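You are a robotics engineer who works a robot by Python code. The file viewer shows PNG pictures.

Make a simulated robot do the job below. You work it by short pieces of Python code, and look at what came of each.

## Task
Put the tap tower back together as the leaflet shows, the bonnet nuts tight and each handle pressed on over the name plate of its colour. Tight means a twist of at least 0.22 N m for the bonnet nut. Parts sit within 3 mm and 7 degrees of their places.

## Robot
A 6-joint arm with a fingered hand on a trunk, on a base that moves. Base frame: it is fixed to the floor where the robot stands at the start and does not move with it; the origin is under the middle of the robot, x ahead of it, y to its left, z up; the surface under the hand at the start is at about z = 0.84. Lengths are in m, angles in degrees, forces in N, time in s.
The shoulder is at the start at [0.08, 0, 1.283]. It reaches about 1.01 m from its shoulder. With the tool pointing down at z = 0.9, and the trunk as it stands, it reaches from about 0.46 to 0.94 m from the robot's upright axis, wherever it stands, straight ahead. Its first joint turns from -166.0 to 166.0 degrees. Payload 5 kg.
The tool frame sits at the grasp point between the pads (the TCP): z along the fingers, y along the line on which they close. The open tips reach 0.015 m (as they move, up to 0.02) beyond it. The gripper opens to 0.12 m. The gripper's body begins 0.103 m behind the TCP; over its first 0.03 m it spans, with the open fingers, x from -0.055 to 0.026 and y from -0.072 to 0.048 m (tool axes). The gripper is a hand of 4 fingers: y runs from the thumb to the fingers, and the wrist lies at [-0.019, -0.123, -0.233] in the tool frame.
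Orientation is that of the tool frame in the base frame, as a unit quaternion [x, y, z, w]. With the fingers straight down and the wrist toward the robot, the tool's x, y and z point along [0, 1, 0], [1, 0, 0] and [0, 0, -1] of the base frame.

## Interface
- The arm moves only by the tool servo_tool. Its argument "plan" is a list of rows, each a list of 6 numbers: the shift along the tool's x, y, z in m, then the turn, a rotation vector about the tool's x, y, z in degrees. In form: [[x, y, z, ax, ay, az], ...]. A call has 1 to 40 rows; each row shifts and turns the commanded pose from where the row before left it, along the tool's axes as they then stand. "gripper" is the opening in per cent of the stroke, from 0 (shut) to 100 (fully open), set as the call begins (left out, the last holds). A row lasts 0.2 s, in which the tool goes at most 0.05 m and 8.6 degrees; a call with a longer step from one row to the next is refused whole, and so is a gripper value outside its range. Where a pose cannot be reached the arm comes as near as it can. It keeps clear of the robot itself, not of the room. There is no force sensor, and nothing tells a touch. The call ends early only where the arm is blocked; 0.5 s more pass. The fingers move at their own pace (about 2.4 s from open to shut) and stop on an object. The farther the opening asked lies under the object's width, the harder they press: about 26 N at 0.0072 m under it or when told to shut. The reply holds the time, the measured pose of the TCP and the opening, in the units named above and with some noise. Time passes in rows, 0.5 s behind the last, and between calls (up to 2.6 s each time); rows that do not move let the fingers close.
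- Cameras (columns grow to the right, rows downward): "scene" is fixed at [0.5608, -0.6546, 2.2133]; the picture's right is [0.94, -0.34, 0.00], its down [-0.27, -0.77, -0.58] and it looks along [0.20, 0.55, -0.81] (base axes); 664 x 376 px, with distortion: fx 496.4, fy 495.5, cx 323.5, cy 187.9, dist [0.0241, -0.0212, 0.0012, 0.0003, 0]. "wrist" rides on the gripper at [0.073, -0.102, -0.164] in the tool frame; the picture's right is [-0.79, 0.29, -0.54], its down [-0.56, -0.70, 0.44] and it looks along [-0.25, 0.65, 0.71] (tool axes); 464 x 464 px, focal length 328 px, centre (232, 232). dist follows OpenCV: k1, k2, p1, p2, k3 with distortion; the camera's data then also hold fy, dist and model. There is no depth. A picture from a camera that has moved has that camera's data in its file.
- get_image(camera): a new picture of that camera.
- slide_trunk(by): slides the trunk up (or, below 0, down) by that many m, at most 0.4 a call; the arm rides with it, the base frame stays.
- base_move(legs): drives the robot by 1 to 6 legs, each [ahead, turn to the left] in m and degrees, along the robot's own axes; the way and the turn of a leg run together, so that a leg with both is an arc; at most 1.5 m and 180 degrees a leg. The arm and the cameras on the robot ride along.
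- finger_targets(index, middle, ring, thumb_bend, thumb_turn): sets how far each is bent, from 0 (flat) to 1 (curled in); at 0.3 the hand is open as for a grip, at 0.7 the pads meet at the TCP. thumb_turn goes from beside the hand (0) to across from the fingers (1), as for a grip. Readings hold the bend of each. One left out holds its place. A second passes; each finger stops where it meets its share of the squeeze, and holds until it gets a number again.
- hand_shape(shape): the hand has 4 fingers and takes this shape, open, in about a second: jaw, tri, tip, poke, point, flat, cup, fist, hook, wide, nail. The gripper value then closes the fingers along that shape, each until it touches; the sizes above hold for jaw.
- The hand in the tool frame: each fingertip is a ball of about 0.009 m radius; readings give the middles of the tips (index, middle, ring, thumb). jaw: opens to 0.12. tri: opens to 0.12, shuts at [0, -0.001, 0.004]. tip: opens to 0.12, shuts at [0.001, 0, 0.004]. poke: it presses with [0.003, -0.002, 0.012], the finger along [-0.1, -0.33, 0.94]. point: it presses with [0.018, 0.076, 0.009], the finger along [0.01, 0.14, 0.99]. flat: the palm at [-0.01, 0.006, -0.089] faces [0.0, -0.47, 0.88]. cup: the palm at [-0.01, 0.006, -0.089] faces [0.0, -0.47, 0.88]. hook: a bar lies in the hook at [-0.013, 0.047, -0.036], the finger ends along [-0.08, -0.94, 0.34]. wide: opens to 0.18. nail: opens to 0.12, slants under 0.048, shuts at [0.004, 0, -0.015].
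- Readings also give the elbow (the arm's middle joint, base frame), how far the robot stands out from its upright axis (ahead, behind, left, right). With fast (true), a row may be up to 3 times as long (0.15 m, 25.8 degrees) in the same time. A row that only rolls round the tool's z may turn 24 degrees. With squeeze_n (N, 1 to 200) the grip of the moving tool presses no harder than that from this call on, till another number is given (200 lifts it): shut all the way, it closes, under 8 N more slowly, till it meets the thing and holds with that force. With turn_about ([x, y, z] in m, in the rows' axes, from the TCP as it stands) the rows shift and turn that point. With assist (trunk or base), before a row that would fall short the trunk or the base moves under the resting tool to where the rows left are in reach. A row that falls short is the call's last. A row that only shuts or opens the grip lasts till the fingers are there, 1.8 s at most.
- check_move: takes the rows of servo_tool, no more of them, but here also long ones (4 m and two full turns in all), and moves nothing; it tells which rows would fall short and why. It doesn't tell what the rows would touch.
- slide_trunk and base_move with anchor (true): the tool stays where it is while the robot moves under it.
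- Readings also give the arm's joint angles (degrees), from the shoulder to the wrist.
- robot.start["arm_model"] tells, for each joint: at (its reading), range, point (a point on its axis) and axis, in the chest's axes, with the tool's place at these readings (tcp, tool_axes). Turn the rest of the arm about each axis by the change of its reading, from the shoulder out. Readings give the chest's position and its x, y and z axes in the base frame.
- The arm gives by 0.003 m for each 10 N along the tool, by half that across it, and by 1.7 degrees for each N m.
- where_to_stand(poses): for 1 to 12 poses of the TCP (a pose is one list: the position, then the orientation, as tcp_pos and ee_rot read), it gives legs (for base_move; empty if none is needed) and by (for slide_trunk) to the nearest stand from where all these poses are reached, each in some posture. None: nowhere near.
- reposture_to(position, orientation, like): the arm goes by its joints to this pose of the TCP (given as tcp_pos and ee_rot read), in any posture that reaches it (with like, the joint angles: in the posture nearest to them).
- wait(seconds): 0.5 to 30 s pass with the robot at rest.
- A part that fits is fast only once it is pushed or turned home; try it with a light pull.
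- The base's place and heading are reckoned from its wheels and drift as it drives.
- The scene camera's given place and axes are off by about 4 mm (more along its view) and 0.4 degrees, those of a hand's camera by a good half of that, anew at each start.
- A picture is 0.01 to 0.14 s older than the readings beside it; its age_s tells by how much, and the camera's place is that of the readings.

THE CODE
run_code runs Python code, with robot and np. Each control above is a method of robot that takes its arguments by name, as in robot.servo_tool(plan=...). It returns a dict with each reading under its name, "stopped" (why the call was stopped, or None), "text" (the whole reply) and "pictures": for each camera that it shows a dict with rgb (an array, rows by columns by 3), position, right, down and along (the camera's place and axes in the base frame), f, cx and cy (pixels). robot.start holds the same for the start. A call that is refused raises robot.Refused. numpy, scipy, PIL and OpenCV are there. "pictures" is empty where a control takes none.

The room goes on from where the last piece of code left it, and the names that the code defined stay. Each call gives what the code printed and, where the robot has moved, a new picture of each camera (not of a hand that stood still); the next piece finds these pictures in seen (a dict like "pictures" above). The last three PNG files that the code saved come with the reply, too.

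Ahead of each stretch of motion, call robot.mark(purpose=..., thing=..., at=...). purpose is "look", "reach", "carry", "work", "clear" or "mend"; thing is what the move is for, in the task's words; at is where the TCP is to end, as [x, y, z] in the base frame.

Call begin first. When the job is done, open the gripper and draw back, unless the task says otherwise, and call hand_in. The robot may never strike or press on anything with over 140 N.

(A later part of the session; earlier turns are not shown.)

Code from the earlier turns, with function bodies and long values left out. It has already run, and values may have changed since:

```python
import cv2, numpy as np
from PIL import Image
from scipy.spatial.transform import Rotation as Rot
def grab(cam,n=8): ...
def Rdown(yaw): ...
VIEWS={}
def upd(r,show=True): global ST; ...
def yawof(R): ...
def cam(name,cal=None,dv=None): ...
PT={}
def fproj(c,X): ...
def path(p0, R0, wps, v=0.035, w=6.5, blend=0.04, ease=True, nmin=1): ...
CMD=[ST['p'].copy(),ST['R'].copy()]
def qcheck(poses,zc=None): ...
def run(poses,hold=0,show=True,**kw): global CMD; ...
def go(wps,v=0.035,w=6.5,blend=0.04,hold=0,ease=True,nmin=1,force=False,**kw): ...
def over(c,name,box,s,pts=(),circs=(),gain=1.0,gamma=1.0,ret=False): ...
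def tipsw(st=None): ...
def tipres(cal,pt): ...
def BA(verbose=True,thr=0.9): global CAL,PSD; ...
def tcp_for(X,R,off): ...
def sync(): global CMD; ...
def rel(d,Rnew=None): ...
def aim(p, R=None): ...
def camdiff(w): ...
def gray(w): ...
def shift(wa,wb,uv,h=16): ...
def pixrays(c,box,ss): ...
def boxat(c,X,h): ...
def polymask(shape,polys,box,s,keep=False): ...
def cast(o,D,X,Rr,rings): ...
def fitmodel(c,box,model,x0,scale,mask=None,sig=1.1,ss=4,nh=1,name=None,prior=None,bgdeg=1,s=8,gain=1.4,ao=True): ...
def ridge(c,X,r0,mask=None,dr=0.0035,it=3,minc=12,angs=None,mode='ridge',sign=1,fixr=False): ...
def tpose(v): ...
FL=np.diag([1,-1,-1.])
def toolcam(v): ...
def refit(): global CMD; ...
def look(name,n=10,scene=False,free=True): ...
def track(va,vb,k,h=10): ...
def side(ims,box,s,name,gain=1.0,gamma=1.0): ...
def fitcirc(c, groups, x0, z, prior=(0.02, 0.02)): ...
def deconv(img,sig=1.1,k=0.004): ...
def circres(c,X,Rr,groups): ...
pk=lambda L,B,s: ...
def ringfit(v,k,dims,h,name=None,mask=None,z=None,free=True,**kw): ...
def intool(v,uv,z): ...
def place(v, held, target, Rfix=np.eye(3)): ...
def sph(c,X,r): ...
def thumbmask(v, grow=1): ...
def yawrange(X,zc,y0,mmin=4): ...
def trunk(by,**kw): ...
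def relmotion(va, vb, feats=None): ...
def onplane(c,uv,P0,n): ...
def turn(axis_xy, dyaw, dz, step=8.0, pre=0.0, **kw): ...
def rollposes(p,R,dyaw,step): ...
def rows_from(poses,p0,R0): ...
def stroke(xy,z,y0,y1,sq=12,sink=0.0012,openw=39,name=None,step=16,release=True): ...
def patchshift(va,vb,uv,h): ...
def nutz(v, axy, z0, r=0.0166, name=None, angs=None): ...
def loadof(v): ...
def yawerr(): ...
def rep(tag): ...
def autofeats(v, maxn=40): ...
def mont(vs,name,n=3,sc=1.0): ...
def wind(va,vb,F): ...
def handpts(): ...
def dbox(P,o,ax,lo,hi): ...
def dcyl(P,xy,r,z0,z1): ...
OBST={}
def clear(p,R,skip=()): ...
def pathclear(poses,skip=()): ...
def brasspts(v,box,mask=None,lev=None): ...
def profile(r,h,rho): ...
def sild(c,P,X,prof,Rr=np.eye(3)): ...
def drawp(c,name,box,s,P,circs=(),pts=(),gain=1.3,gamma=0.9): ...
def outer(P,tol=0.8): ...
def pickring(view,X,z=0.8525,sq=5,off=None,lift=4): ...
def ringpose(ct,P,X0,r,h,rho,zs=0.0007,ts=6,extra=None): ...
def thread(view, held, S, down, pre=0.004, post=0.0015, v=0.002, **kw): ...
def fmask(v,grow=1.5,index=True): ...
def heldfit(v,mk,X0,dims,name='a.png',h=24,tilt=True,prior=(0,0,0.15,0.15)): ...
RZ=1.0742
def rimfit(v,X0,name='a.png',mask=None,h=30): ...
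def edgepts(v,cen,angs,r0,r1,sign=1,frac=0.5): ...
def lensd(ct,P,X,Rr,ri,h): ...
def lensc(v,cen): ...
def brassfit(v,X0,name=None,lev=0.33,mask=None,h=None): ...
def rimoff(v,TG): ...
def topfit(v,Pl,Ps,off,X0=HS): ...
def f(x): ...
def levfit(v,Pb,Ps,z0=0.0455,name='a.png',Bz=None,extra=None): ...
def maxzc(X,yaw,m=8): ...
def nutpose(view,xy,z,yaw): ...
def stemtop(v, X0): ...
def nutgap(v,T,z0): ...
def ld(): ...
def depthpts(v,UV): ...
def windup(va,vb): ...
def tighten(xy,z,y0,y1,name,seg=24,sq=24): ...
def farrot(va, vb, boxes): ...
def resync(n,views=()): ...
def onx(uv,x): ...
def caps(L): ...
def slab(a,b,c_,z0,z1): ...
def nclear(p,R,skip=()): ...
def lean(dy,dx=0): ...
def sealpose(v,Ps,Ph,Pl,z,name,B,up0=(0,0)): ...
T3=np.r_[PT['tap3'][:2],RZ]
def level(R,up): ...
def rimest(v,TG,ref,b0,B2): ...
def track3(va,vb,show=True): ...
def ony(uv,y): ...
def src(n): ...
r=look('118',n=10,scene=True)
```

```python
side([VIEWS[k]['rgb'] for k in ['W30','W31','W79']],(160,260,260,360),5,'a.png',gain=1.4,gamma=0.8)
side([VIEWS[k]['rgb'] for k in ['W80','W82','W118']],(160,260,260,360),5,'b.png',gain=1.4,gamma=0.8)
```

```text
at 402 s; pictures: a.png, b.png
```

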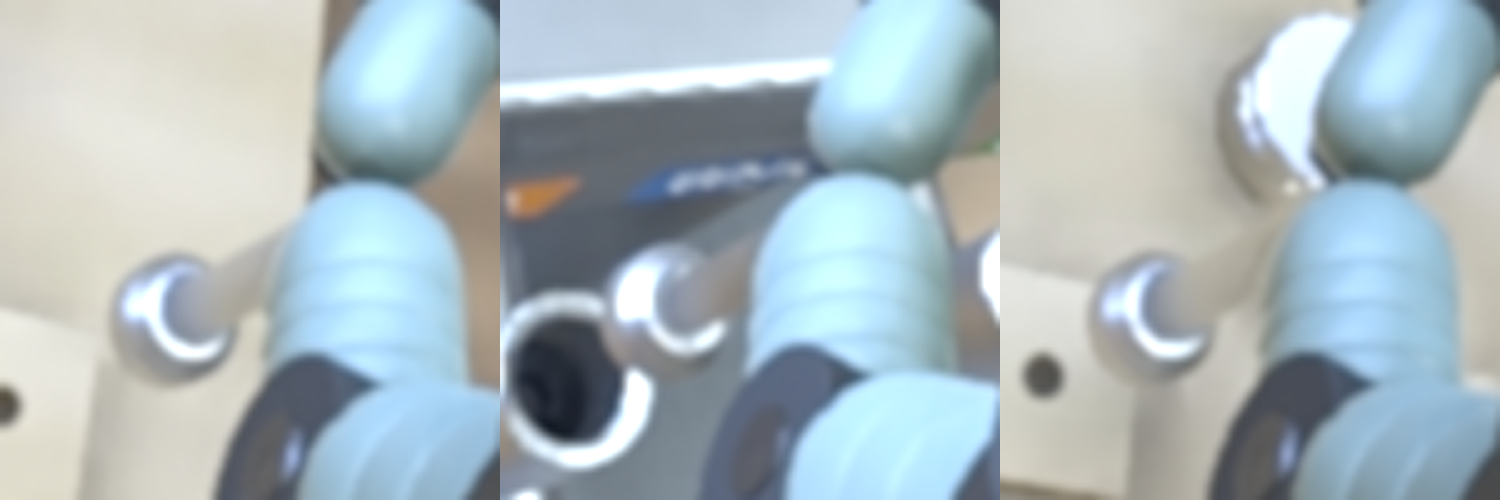

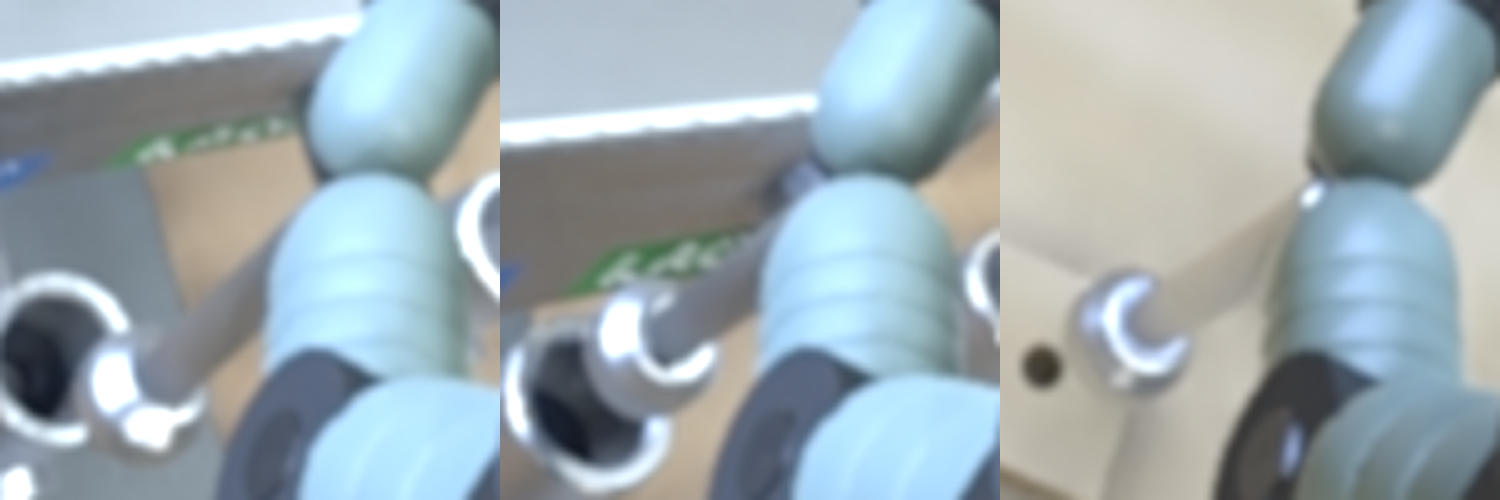

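```python
for k in ['W%d'%i for i in range(19,36)]+['W78','W79','W116','W117']:
    if k in VIEWS:
        s=VIEWS[k]['st']; print(k,s['t'],s['shape'],np.round(s['tcp_pos'],4),round(yawof(s['R']),1),s['grip_width'],s['fingertips'][0],s['fingertips'][3])
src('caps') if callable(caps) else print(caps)
side([VIEWS[k]['rgb'] for k in ['W21','W22','W23','W24']],(160,240,280,360),3,'a.png',gain=1.4,gamma=0.8)
side([VIEWS[k]['rgb'] for k in ['W25','W26','W27','W28']],(160,240,280,360),3,'b.png',gain=1.4,gamma=0.8)
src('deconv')
```

```text
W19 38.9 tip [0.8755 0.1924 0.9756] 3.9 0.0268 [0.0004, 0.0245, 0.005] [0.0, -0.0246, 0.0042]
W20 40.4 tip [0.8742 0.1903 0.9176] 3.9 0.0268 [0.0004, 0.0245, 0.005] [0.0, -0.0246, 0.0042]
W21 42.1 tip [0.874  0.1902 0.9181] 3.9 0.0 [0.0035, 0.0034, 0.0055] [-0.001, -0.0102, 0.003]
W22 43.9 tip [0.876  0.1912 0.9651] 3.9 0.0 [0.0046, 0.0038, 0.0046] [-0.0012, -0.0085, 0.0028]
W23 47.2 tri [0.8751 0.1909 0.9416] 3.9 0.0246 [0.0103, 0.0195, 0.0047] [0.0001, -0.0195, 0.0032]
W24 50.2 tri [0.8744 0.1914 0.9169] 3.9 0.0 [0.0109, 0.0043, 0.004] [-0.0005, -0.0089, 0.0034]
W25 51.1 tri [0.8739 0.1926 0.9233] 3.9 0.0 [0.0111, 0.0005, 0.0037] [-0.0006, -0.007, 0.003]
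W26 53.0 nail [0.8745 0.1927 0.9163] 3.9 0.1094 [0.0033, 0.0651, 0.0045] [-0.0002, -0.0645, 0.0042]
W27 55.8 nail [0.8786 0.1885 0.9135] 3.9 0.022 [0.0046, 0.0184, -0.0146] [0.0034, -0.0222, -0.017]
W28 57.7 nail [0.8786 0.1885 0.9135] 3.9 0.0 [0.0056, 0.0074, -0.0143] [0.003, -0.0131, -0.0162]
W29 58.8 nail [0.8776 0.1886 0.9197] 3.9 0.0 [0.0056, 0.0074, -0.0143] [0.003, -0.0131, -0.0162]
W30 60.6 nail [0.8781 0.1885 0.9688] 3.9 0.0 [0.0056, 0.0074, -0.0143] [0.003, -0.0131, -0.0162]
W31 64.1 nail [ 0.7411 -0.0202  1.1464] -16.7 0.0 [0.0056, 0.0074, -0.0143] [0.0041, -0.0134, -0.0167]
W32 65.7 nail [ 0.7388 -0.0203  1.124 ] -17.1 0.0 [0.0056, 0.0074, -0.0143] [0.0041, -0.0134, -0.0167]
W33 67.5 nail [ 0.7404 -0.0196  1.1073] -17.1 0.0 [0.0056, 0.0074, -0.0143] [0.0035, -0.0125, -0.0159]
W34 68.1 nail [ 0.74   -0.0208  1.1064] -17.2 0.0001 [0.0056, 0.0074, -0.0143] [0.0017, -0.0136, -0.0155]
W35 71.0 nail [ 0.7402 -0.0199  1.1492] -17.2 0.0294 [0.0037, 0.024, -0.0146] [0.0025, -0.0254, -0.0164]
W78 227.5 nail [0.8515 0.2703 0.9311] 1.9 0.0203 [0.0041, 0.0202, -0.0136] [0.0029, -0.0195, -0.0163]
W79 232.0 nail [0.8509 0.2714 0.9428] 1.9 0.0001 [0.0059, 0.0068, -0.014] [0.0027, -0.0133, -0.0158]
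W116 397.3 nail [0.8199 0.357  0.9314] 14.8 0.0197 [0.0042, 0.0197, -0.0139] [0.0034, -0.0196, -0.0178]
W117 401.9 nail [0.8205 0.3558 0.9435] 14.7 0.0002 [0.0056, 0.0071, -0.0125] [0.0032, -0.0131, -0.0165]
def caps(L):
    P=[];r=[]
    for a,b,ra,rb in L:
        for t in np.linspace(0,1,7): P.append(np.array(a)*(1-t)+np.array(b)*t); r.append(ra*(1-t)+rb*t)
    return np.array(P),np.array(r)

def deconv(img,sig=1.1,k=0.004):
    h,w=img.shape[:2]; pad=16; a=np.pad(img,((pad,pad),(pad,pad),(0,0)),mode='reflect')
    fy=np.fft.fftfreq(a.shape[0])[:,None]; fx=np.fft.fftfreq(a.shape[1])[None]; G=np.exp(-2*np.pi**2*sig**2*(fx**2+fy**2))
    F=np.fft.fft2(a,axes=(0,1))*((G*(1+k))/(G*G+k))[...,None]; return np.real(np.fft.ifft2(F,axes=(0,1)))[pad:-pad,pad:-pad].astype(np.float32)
at 402 s; pictures: a.png, b.png
```

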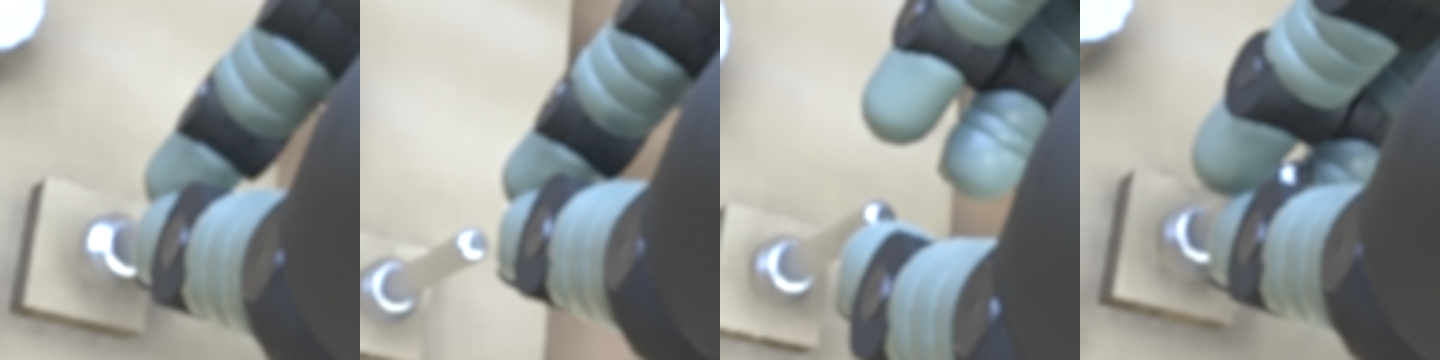

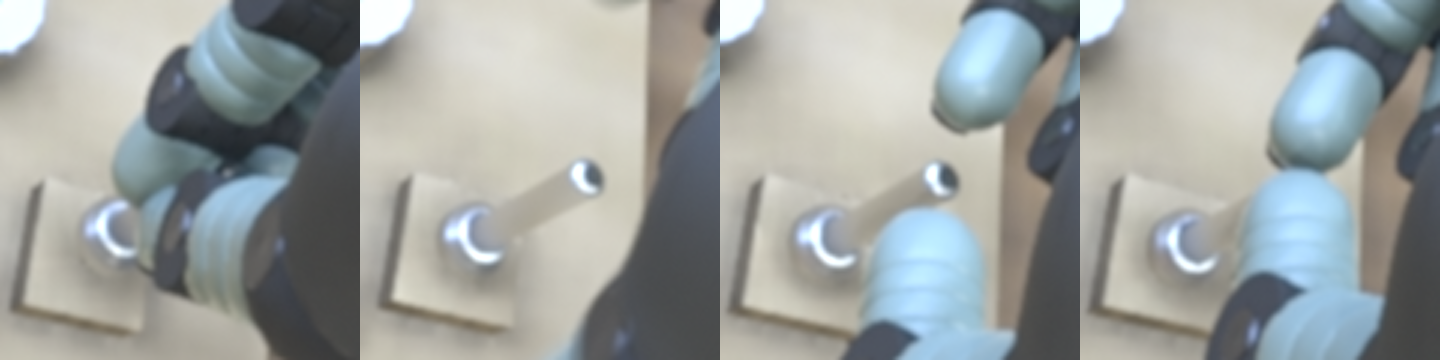

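```python
Wb=grab('wrist',24)
B=(196,275,256,325)
ims=[deconv(VIEWS[k]['rgb'].astype(np.float32)) for k in ['W27','W79']]+[deconv(Wb['rgb'].astype(np.float32))]
side(ims,B,9,'a.png',gain=1.2,gamma=0.9)
ims=[deconv(VIEWS[k]['rgb'].astype(np.float32)) for k in ['W30','W81','W82']]
side(ims,B,9,'b.png',gain=1.2,gamma=0.9)
ct=toolcam('W118')
for X in [(0.004,-0.002,-0.009),(0.004,-0.003,-0.009),(0.005,-0.003,-0.009),(0.004,-0.003,-0.006),(0.004,-0.003,-0.003),(0.006,-0.003,-0.006)]:
    print(X,fproj(ct,FL@np.array(X)).round(1))
print({k:v for k,v in PT.items() if 'lev' in k.lower()})
```

```text
(0.004, -0.002, -0.009) [[230.3 299.6]]
(0.004, -0.003, -0.009) [[229.8 301.1]]
(0.005, -0.003, -0.009) [[228.4 300.2]]
(0.004, -0.003, -0.006) [[227.  302.6]]
(0.004, -0.003, -0.003) [[224.3 304.1]]
(0.006, -0.003, -0.006) [[224.3 300.9]]
{'lev1': array([0.8784, 0.1902, 0.9198]), 'lev2': array([0.8481, 0.2749, 0.92  ]), 'lev3': array([0.8174, 0.3596, 0.9205])}
at 402 s; pictures: a.png, b.png
```

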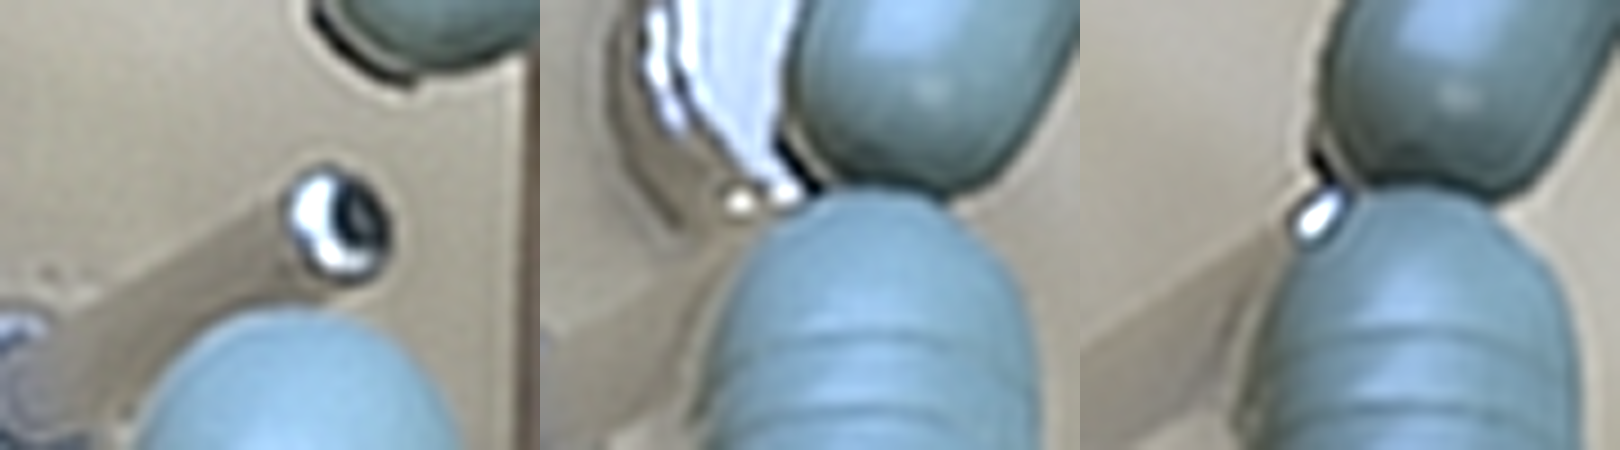

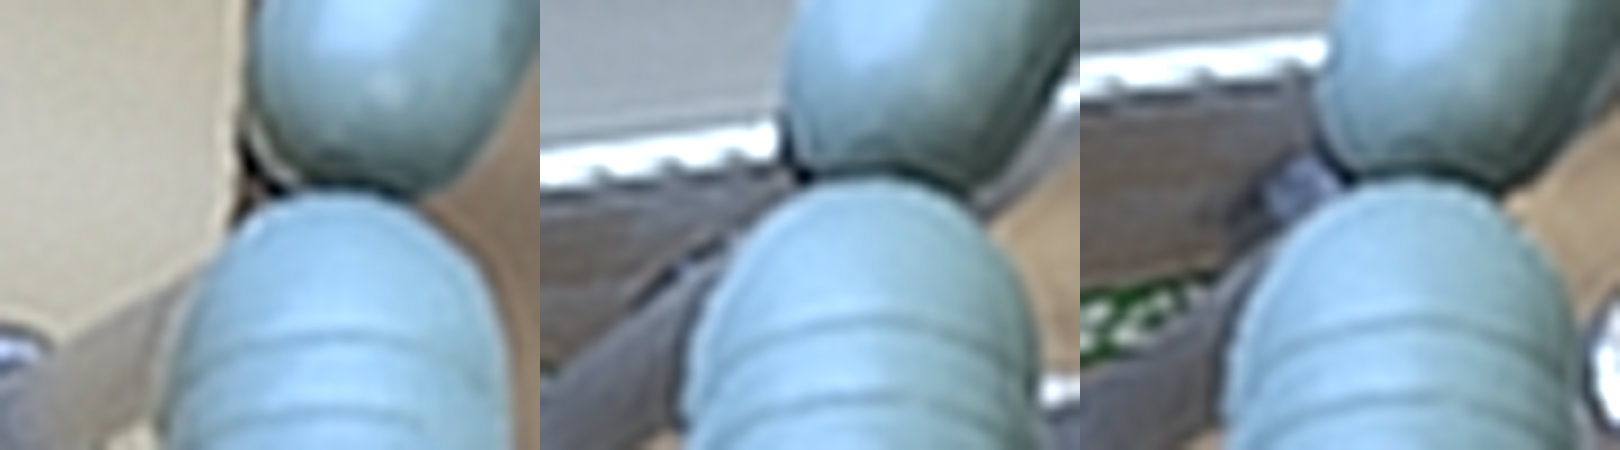

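```python
OBST.pop('lev3',None)
BALL=np.array([0.0056,-0.0065,0.0415])
R=Rdown(-25); tgt=tcp_for(T3*[1,1,0]+[0,0,RZ+0.031],R,BALL)
wps=[(np.array([0.819,0.335,1.06]),Rdown(13)),(np.array([0.815,0.16,1.168]),Rdown(2)),(np.array([tgt[0],tgt[1]+0.035,1.168]),Rdown(-23)),(tgt,R)]
ps=path(*CMD,wps,0.03,6.5,0.06)
print(len(ps),qcheck(ps)[0].min(),min([nclear(p,R_) for p,R_ in ps],key=lambda a:a[1]))
print(min([min((f((p+R_@np.array([0.006,-0.007,z]))[None])[0],k) for k,f in OBST.items() for z in(0.03,0.045,0.066)) for p,R_ in ps[:-4]]))
robot.mark(purpose='carry',thing='lever',at=[float(x) for x in tcp_for(T3*[1,1,0]+[0,0,RZ-0.009],R,BALL)])
run(ps)
look('119',n=12,scene=True)
over(cam('W119'),'a.png',(140,260,260,380),8,gain=1.2,gamma=0.85,circs=[(np.r_[T3[:2],RZ],0.0129)])
```

```text
26 19 ('stem2', np.float64(61.6))
(np.float64(0.02741546340553784), 'tap2')
t 407.6 stop None tcp [ 0.8109 -0.2002  1.1469] yaw -24.7 z [-0.0006 -0.0028 -1.    ] w 0.0002 q [73.8, 33.8, 0.0, 87.6, 6.0, -84.8, -8.7] zc 1.5543
  rows 26 meas-cmd mm [-0.4  2.1  0.2] deg [-0.16  0.04  0.25] tips [0.0056, 0.0071, -0.0125] [0.0032, -0.0131, -0.0165]
  look 119 fused-cmd [0.  0.6 0.3] cam-tcp [ 1.2 -1.5  1.4]
at 408 s; pictures: scene, wrist, a.png
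```

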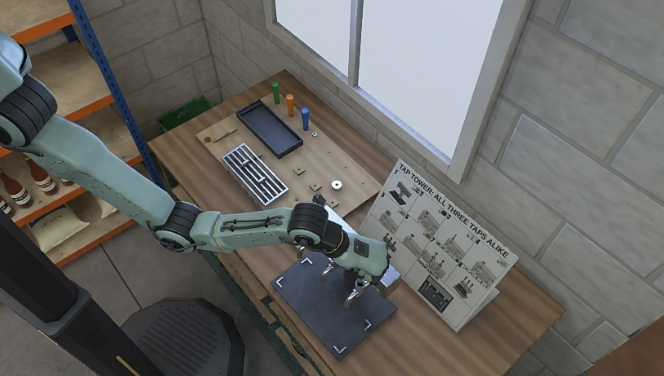

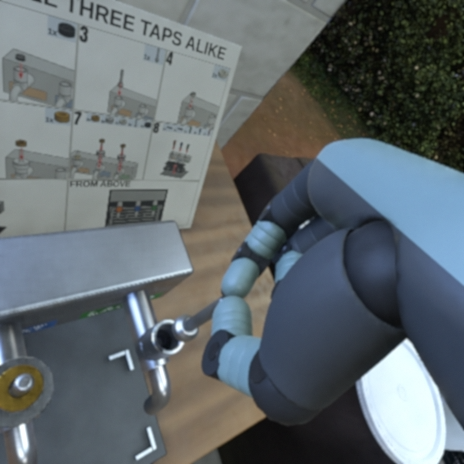

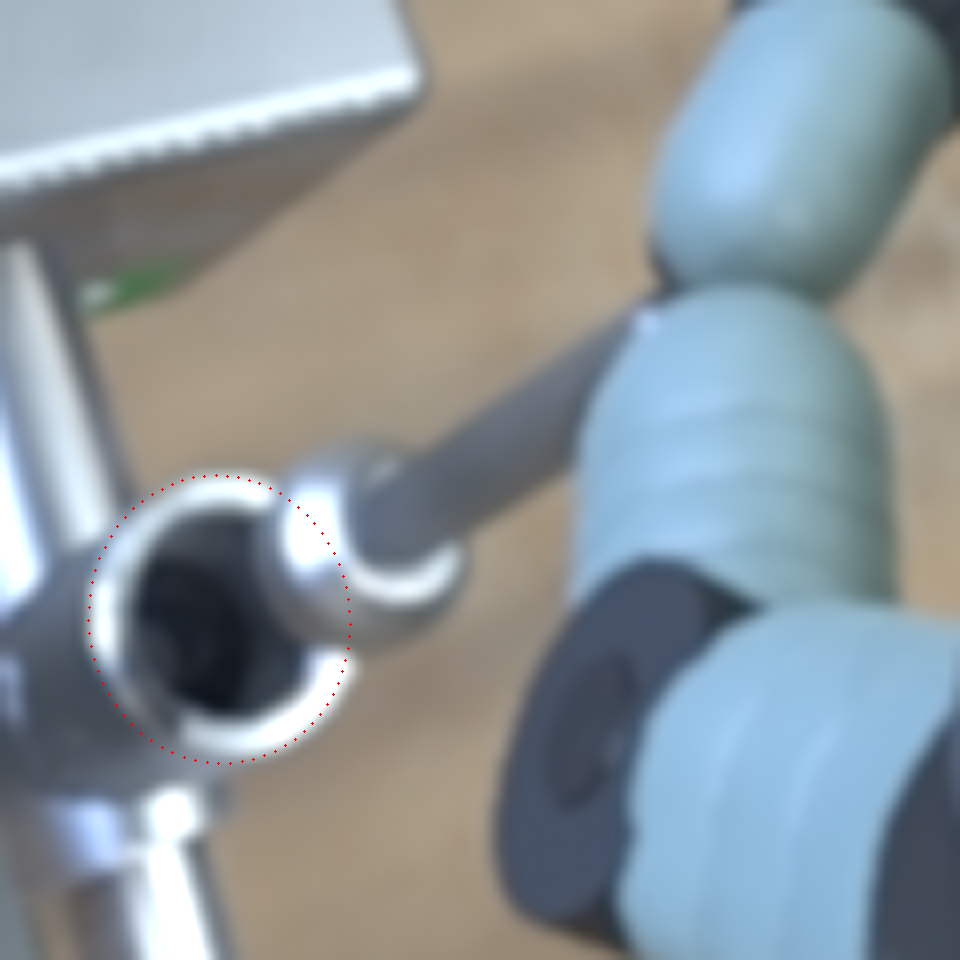

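```python
im=deconv(VIEWS['W119']['rgb'].astype(np.float32))
Bz=(150,280,240,365)
over(dict(rgb=im),'b.png',Bz,12,gain=1.3,gamma=0.85)
TG=np.r_[T3[:2],RZ]
rf=rimfit('W119',TG,name='c.png')
```

```text
[ 0.18 -0.52  0.  ] 12.84 51 0.38
   [ 0.18 -0.38  0.  ] 11.6 54 0.34
   [ 0.3  -0.47  0.  ] 9.84 51 0.43
at 408 s; pictures: b.png, c.png
```

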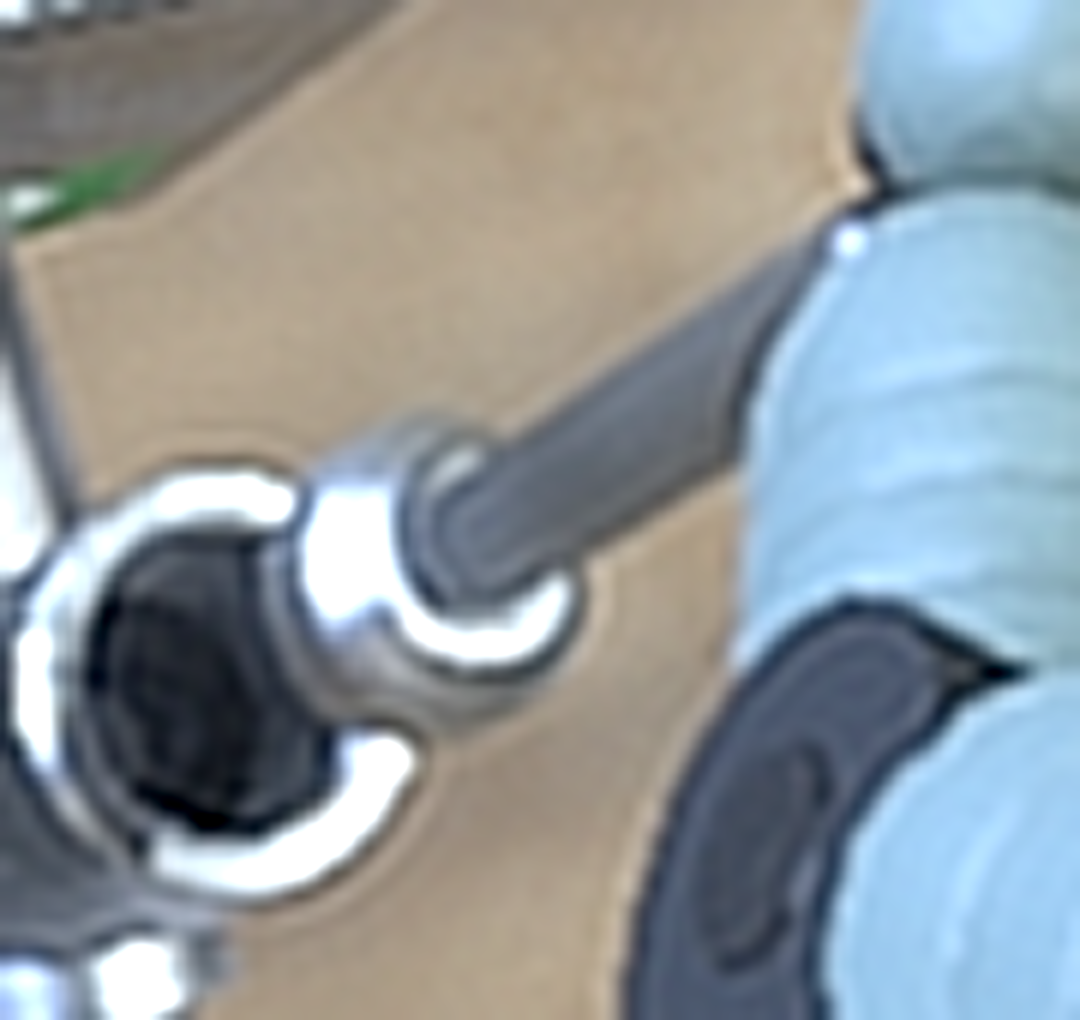

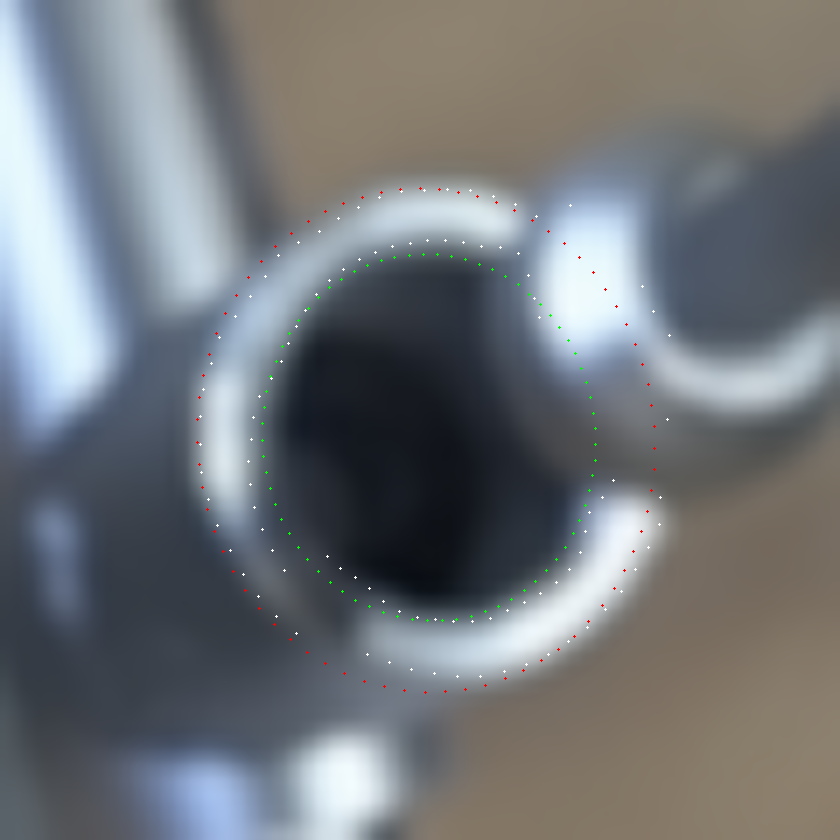

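```python
Pb=np.array(pk([(420,412),(370,425),(325,457),(272,540),(262,590),(290,670),(330,712),(440,742),(500,722),(555,680),(590,600),(480,425)],Bz,12))
Ps=np.array(pk([(560,407),(640,355),(720,297),(800,242),(620,543),(680,507),(730,476)],Bz,12))
BALL,LAX=levfit('W119',Pb,Ps,z0=0.0475,Bz=Bz)
s=cam('S119'); p,R=tpose('W119')
over(s,'b.png',boxat(s,p+R@BALL,22),20,pts=[p+R@BALL,TG],gain=1.2)
```

```text
ball [ 0.0053 -0.0071  0.0422] pinch [ 0.0041 -0.0018 -0.005 ] axis [ 0.025 -0.111  0.994] lean 6.5 r 8.9 [ 0.2  0.2 -0.3  0.2  1.1  0.  -0.4 -0.4 -0.4  0.6  0.7 -1.2 -0.8 -0.9 -0.1  0.2 -0.5 -0.4 -0.5  0.1  0.2  0.   0.7]
at 408 s; pictures: a.png, b.png
```

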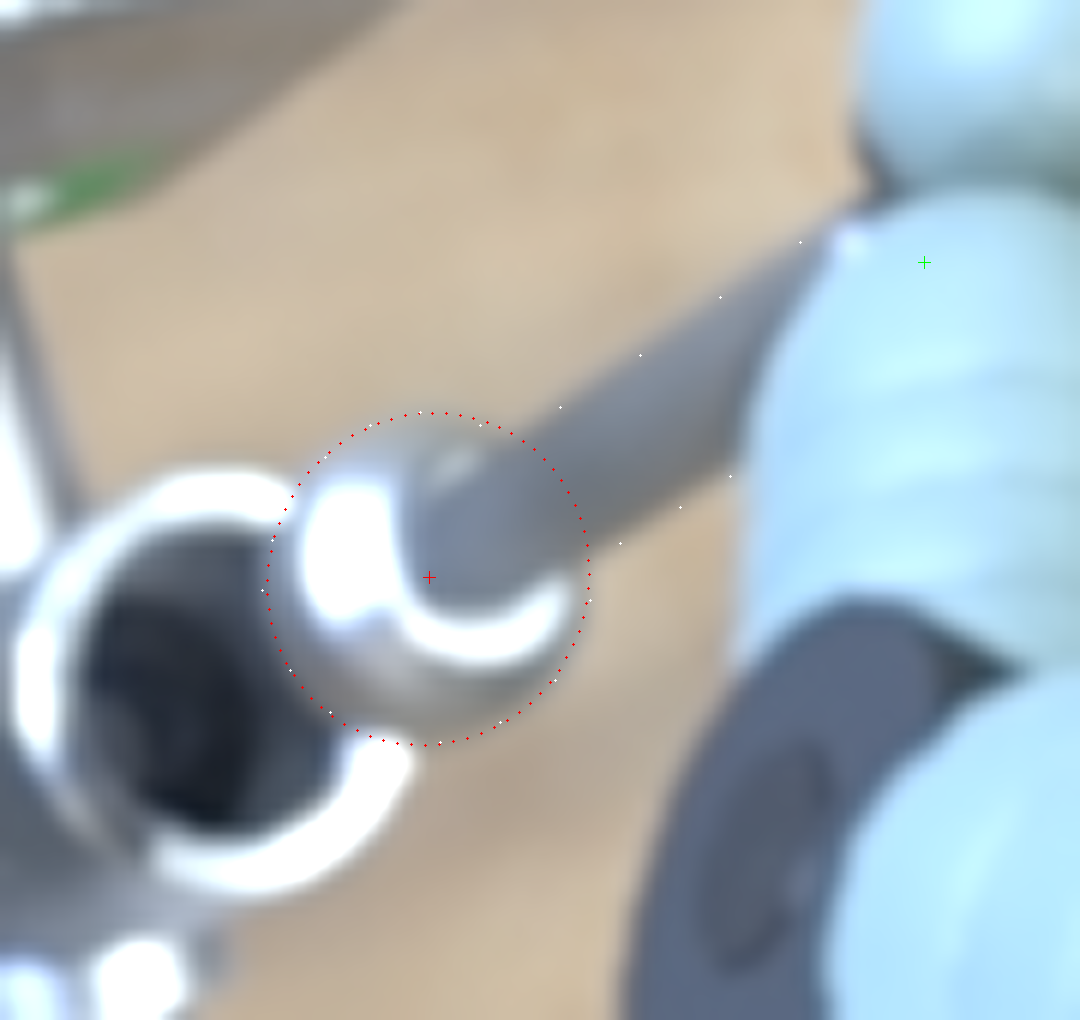

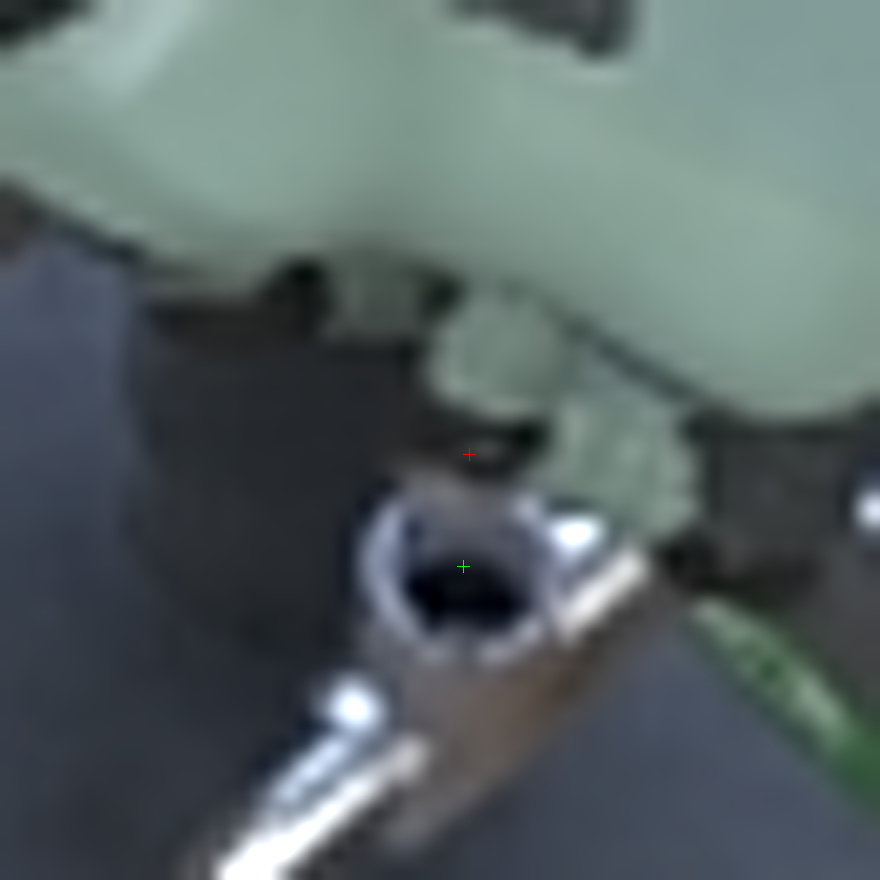

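```python
LAX=np.array([0.018,-0.10,0.995]); LAX/=np.linalg.norm(LAX)
p,R=tpose('W119'); Rfix=Rot.align_vectors([[0,0,-1]],[R@LAX])[0].as_matrix()
TG=(rf[0]+rf[1]+rf[2])/3
a=place('W119',BALL,TG+[0,0,0.007],Rfix); print(a[0],a[1][:,2],nclear(*a))
go([a],v=0.006,w=1.5)
look('120',n=14,scene=True)
im=deconv(VIEWS['W120']['rgb'].astype(np.float32)); c=dict(cam('W120'),rgb=im); p,R=tpose('W120')
over(c,'a.png',Bz,12,gain=1.2,gamma=0.85,circs=[(TG,0.0129),sph(c,p+R@BALL,0.0088)])
print((1000*(p+R@BALL-TG)).round(1))
```

```text
[ 0.8087 -0.2008  1.1237] [ 0.0841 -0.0556 -0.9949] ('tap3', np.float64(45.2))
t 409.0 stop None tcp [ 0.8091 -0.2004  1.1258] yaw -24.6 z [ 0.082  -0.0613 -0.9947] w 0.0002 q [73.9, 28.5, 0.0, 90.6, 6.3, -76.7, -9.7] zc 1.5543
  rows 6 meas-cmd mm [0.4 0.4 2.1] deg [-0.35  0.14  0.28] tips [0.0056, 0.0071, -0.0125] [0.0032, -0.0131, -0.0165]
  look 120 fused-cmd [0.2 0.  0.5] cam-tcp [ 0.4 -0.6 -1.8]
[ 0.3 -0.6  7.4]
at 409 s; pictures: scene, wrist, a.png
```

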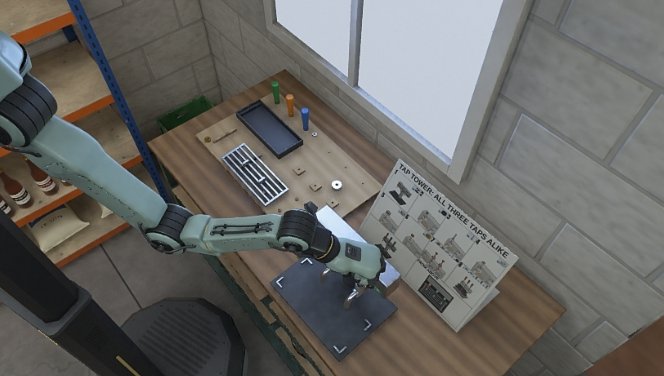

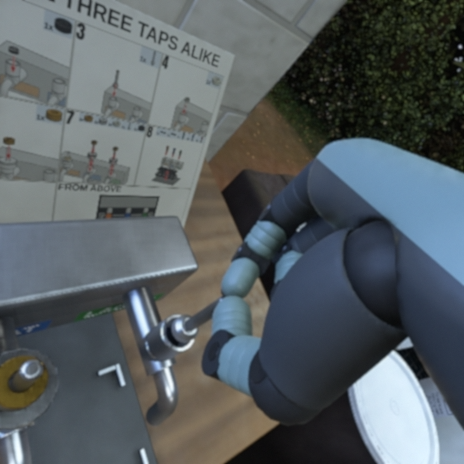

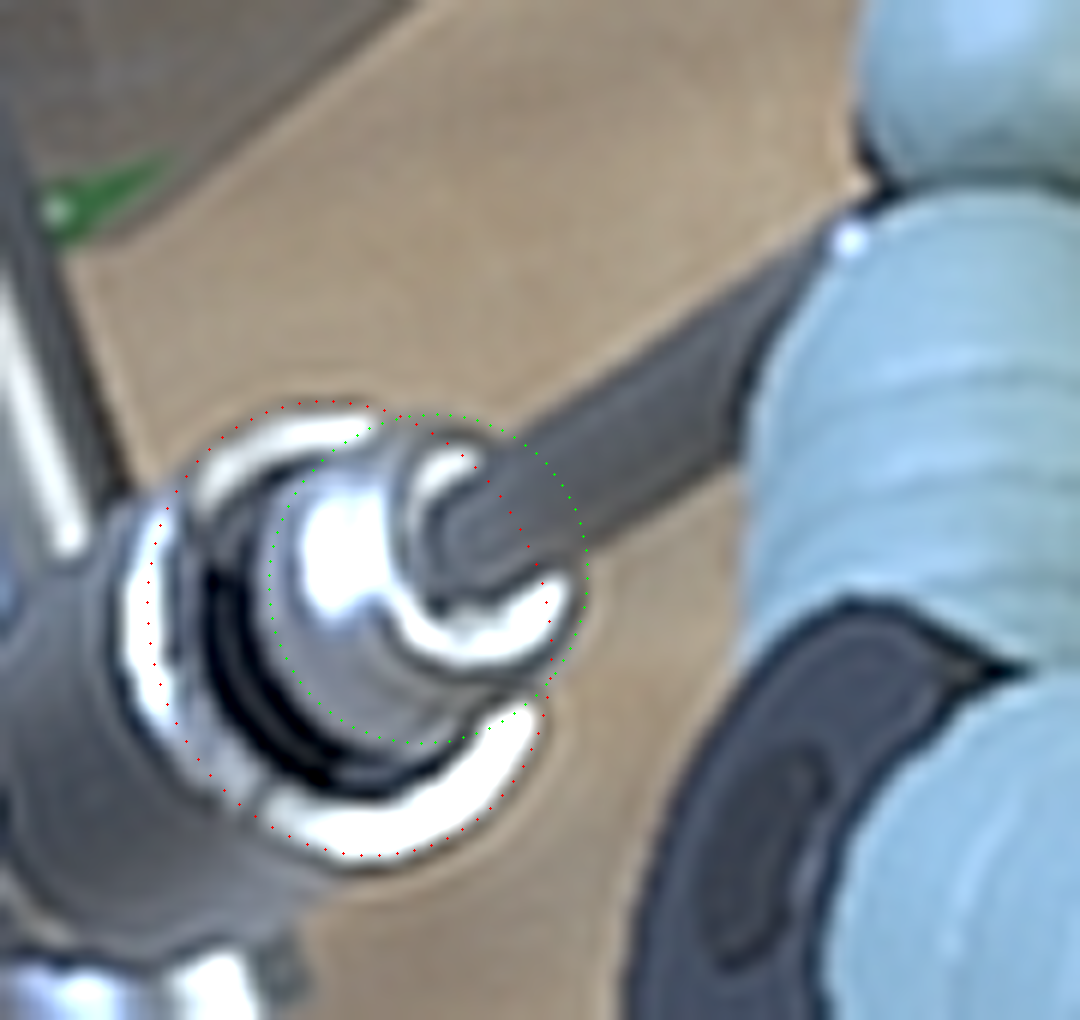

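```python
go([rel([0,0,-0.0182])],v=0.004)
look('121',n=14,scene=False,free=False)
im=deconv(VIEWS['W121']['rgb'].astype(np.float32)); c=dict(cam('W121'),rgb=im); p,R=tpose('W121')
over(c,'a.png',Bz,12,gain=1.2,gamma=0.85,circs=[(TG,0.0129),sph(c,p+R@BALL,0.0088)])
print((1000*(p+R@BALL-TG)).round(1))
side([VIEWS[k]['rgb'] for k in ['W34','W83','W121']],Bz,6,'b.png',gain=1.2,gamma=0.85)
```

```text
t 410.6 stop None tcp [ 0.8096 -0.2014  1.1077] yaw -24.6 z [ 0.0837 -0.0602 -0.9947] w 0.0002 q [74.0, 27.6, 0.0, 88.9, 6.4, -74.2, -10.1] zc 1.5543
  rows 7 meas-cmd mm [ 0.7 -0.6  2. ] deg [-0.27  0.04  0.27] tips [0.0056, 0.0071, -0.0125] [0.0032, -0.0131, -0.0165]
  look 121 fused-cmd [ 0.7 -1.1  2. ] cam-tcp [-0.1 -1.   0. ]
[ 0.8 -1.7 -9.3]
at 411 s; pictures: scene, wrist, a.png, b.png
```

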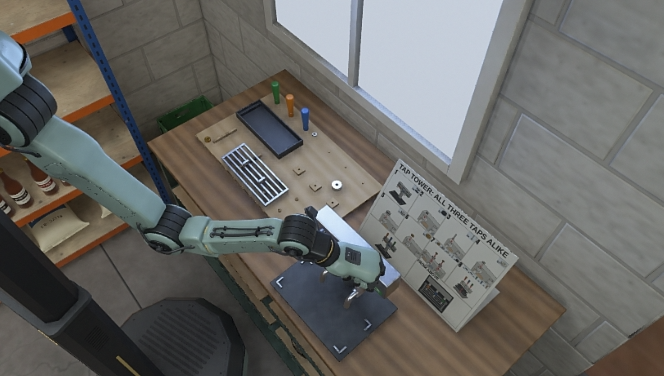

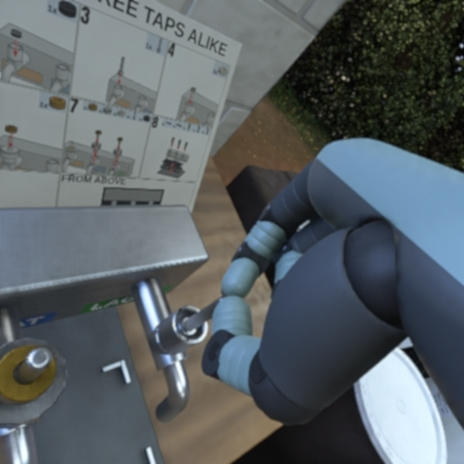

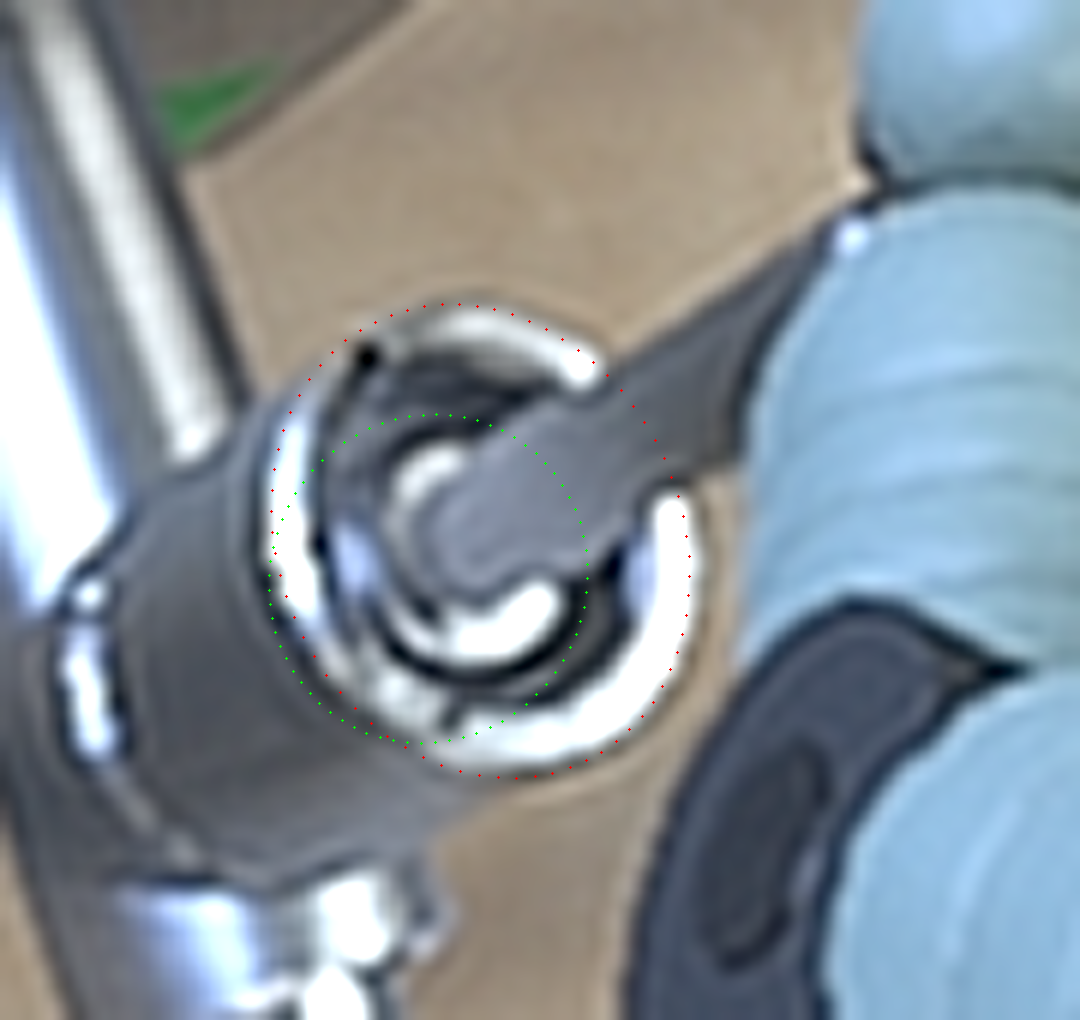

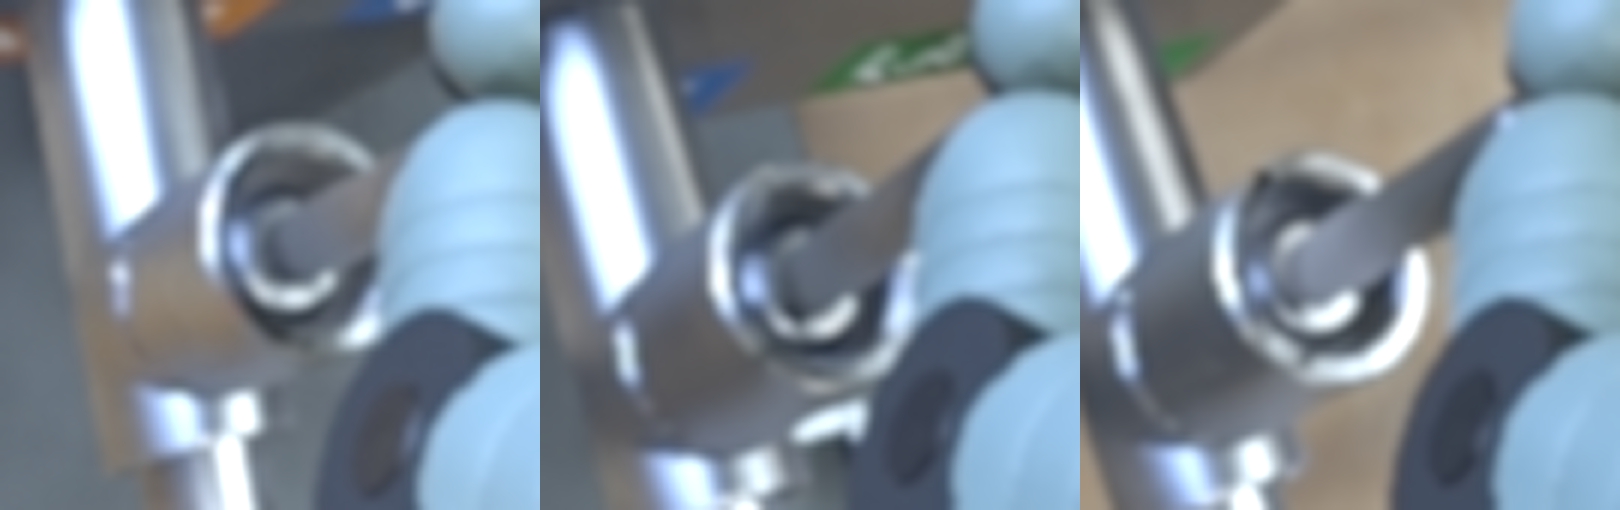

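```python
go([rel([-0.0003,0.0004,-0.0018])],v=0.002,nmin=2)
robot.mark(purpose='clear',thing='lever',at=[0.808,-0.199,1.15])
run([],hold=1,gripper=24,squeeze_n=200)
go([rel([0,0,0.02]),(np.array([0.8075,-0.198,1.15]),Rdown(-25))],v=0.015,blend=0.01)
look('122',n=14,scene=True)
c=cam('W122'); ST3=np.r_[T3[:2],RZ+0.039]
over(c,'a.png',boxat(c,ST3-[0,0,0.02],45),10,gain=1.1,gamma=0.9,circs=[(TG,0.0129),(ST3,0.004)])
```

```text
t 411.2 stop None tcp [ 0.8085 -0.2016  1.1071] yaw -24.6 z [ 0.0864 -0.0608 -0.9944] w 0.0002 q [74.0, 27.5, 0.0, 88.9, 6.4, -74.1, -10.1] zc 1.5538
  rows 2 meas-cmd mm [-0.1 -1.2  3.2] deg [-0.3  -0.12  0.28] tips [0.0056, 0.0068, -0.0136] [0.0032, -0.0131, -0.0165]
t 412.9 stop None tcp [ 0.809  -0.2002  1.1047] yaw -24.6 z [ 0.082  -0.0613 -0.9947] w 0.0292 q [73.9, 27.4, 0.0, 88.8, 6.4, -73.8, -10.1] zc 1.5542
  rows 1 meas-cmd mm [0.4 0.2 0.8] deg [-0.33  0.13  0.27] tips [0.0042, 0.024, -0.0143] [0.0033, -0.0256, -0.0163]
t 414.4 stop None tcp [ 0.8081 -0.1981  1.1497] yaw -24.8 z [ 0.0044  0.0005 -1.    ] w 0.0289 q [73.8, 33.2, 0.0, 89.0, 6.1, -85.4, -8.5] zc 1.5542
  rows 6 meas-cmd mm [ 0.6 -0.1 -0.3] deg [ 0.03 -0.25  0.25] tips [0.0042, 0.024, -0.0143] [0.0033, -0.0256, -0.0163]
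  look 122 fused-cmd [ 0.3 -0.1 -0.3] cam-tcp [ 0.1 -0.3 -1.1]
at 414 s; pictures: scene, wrist, a.png
```

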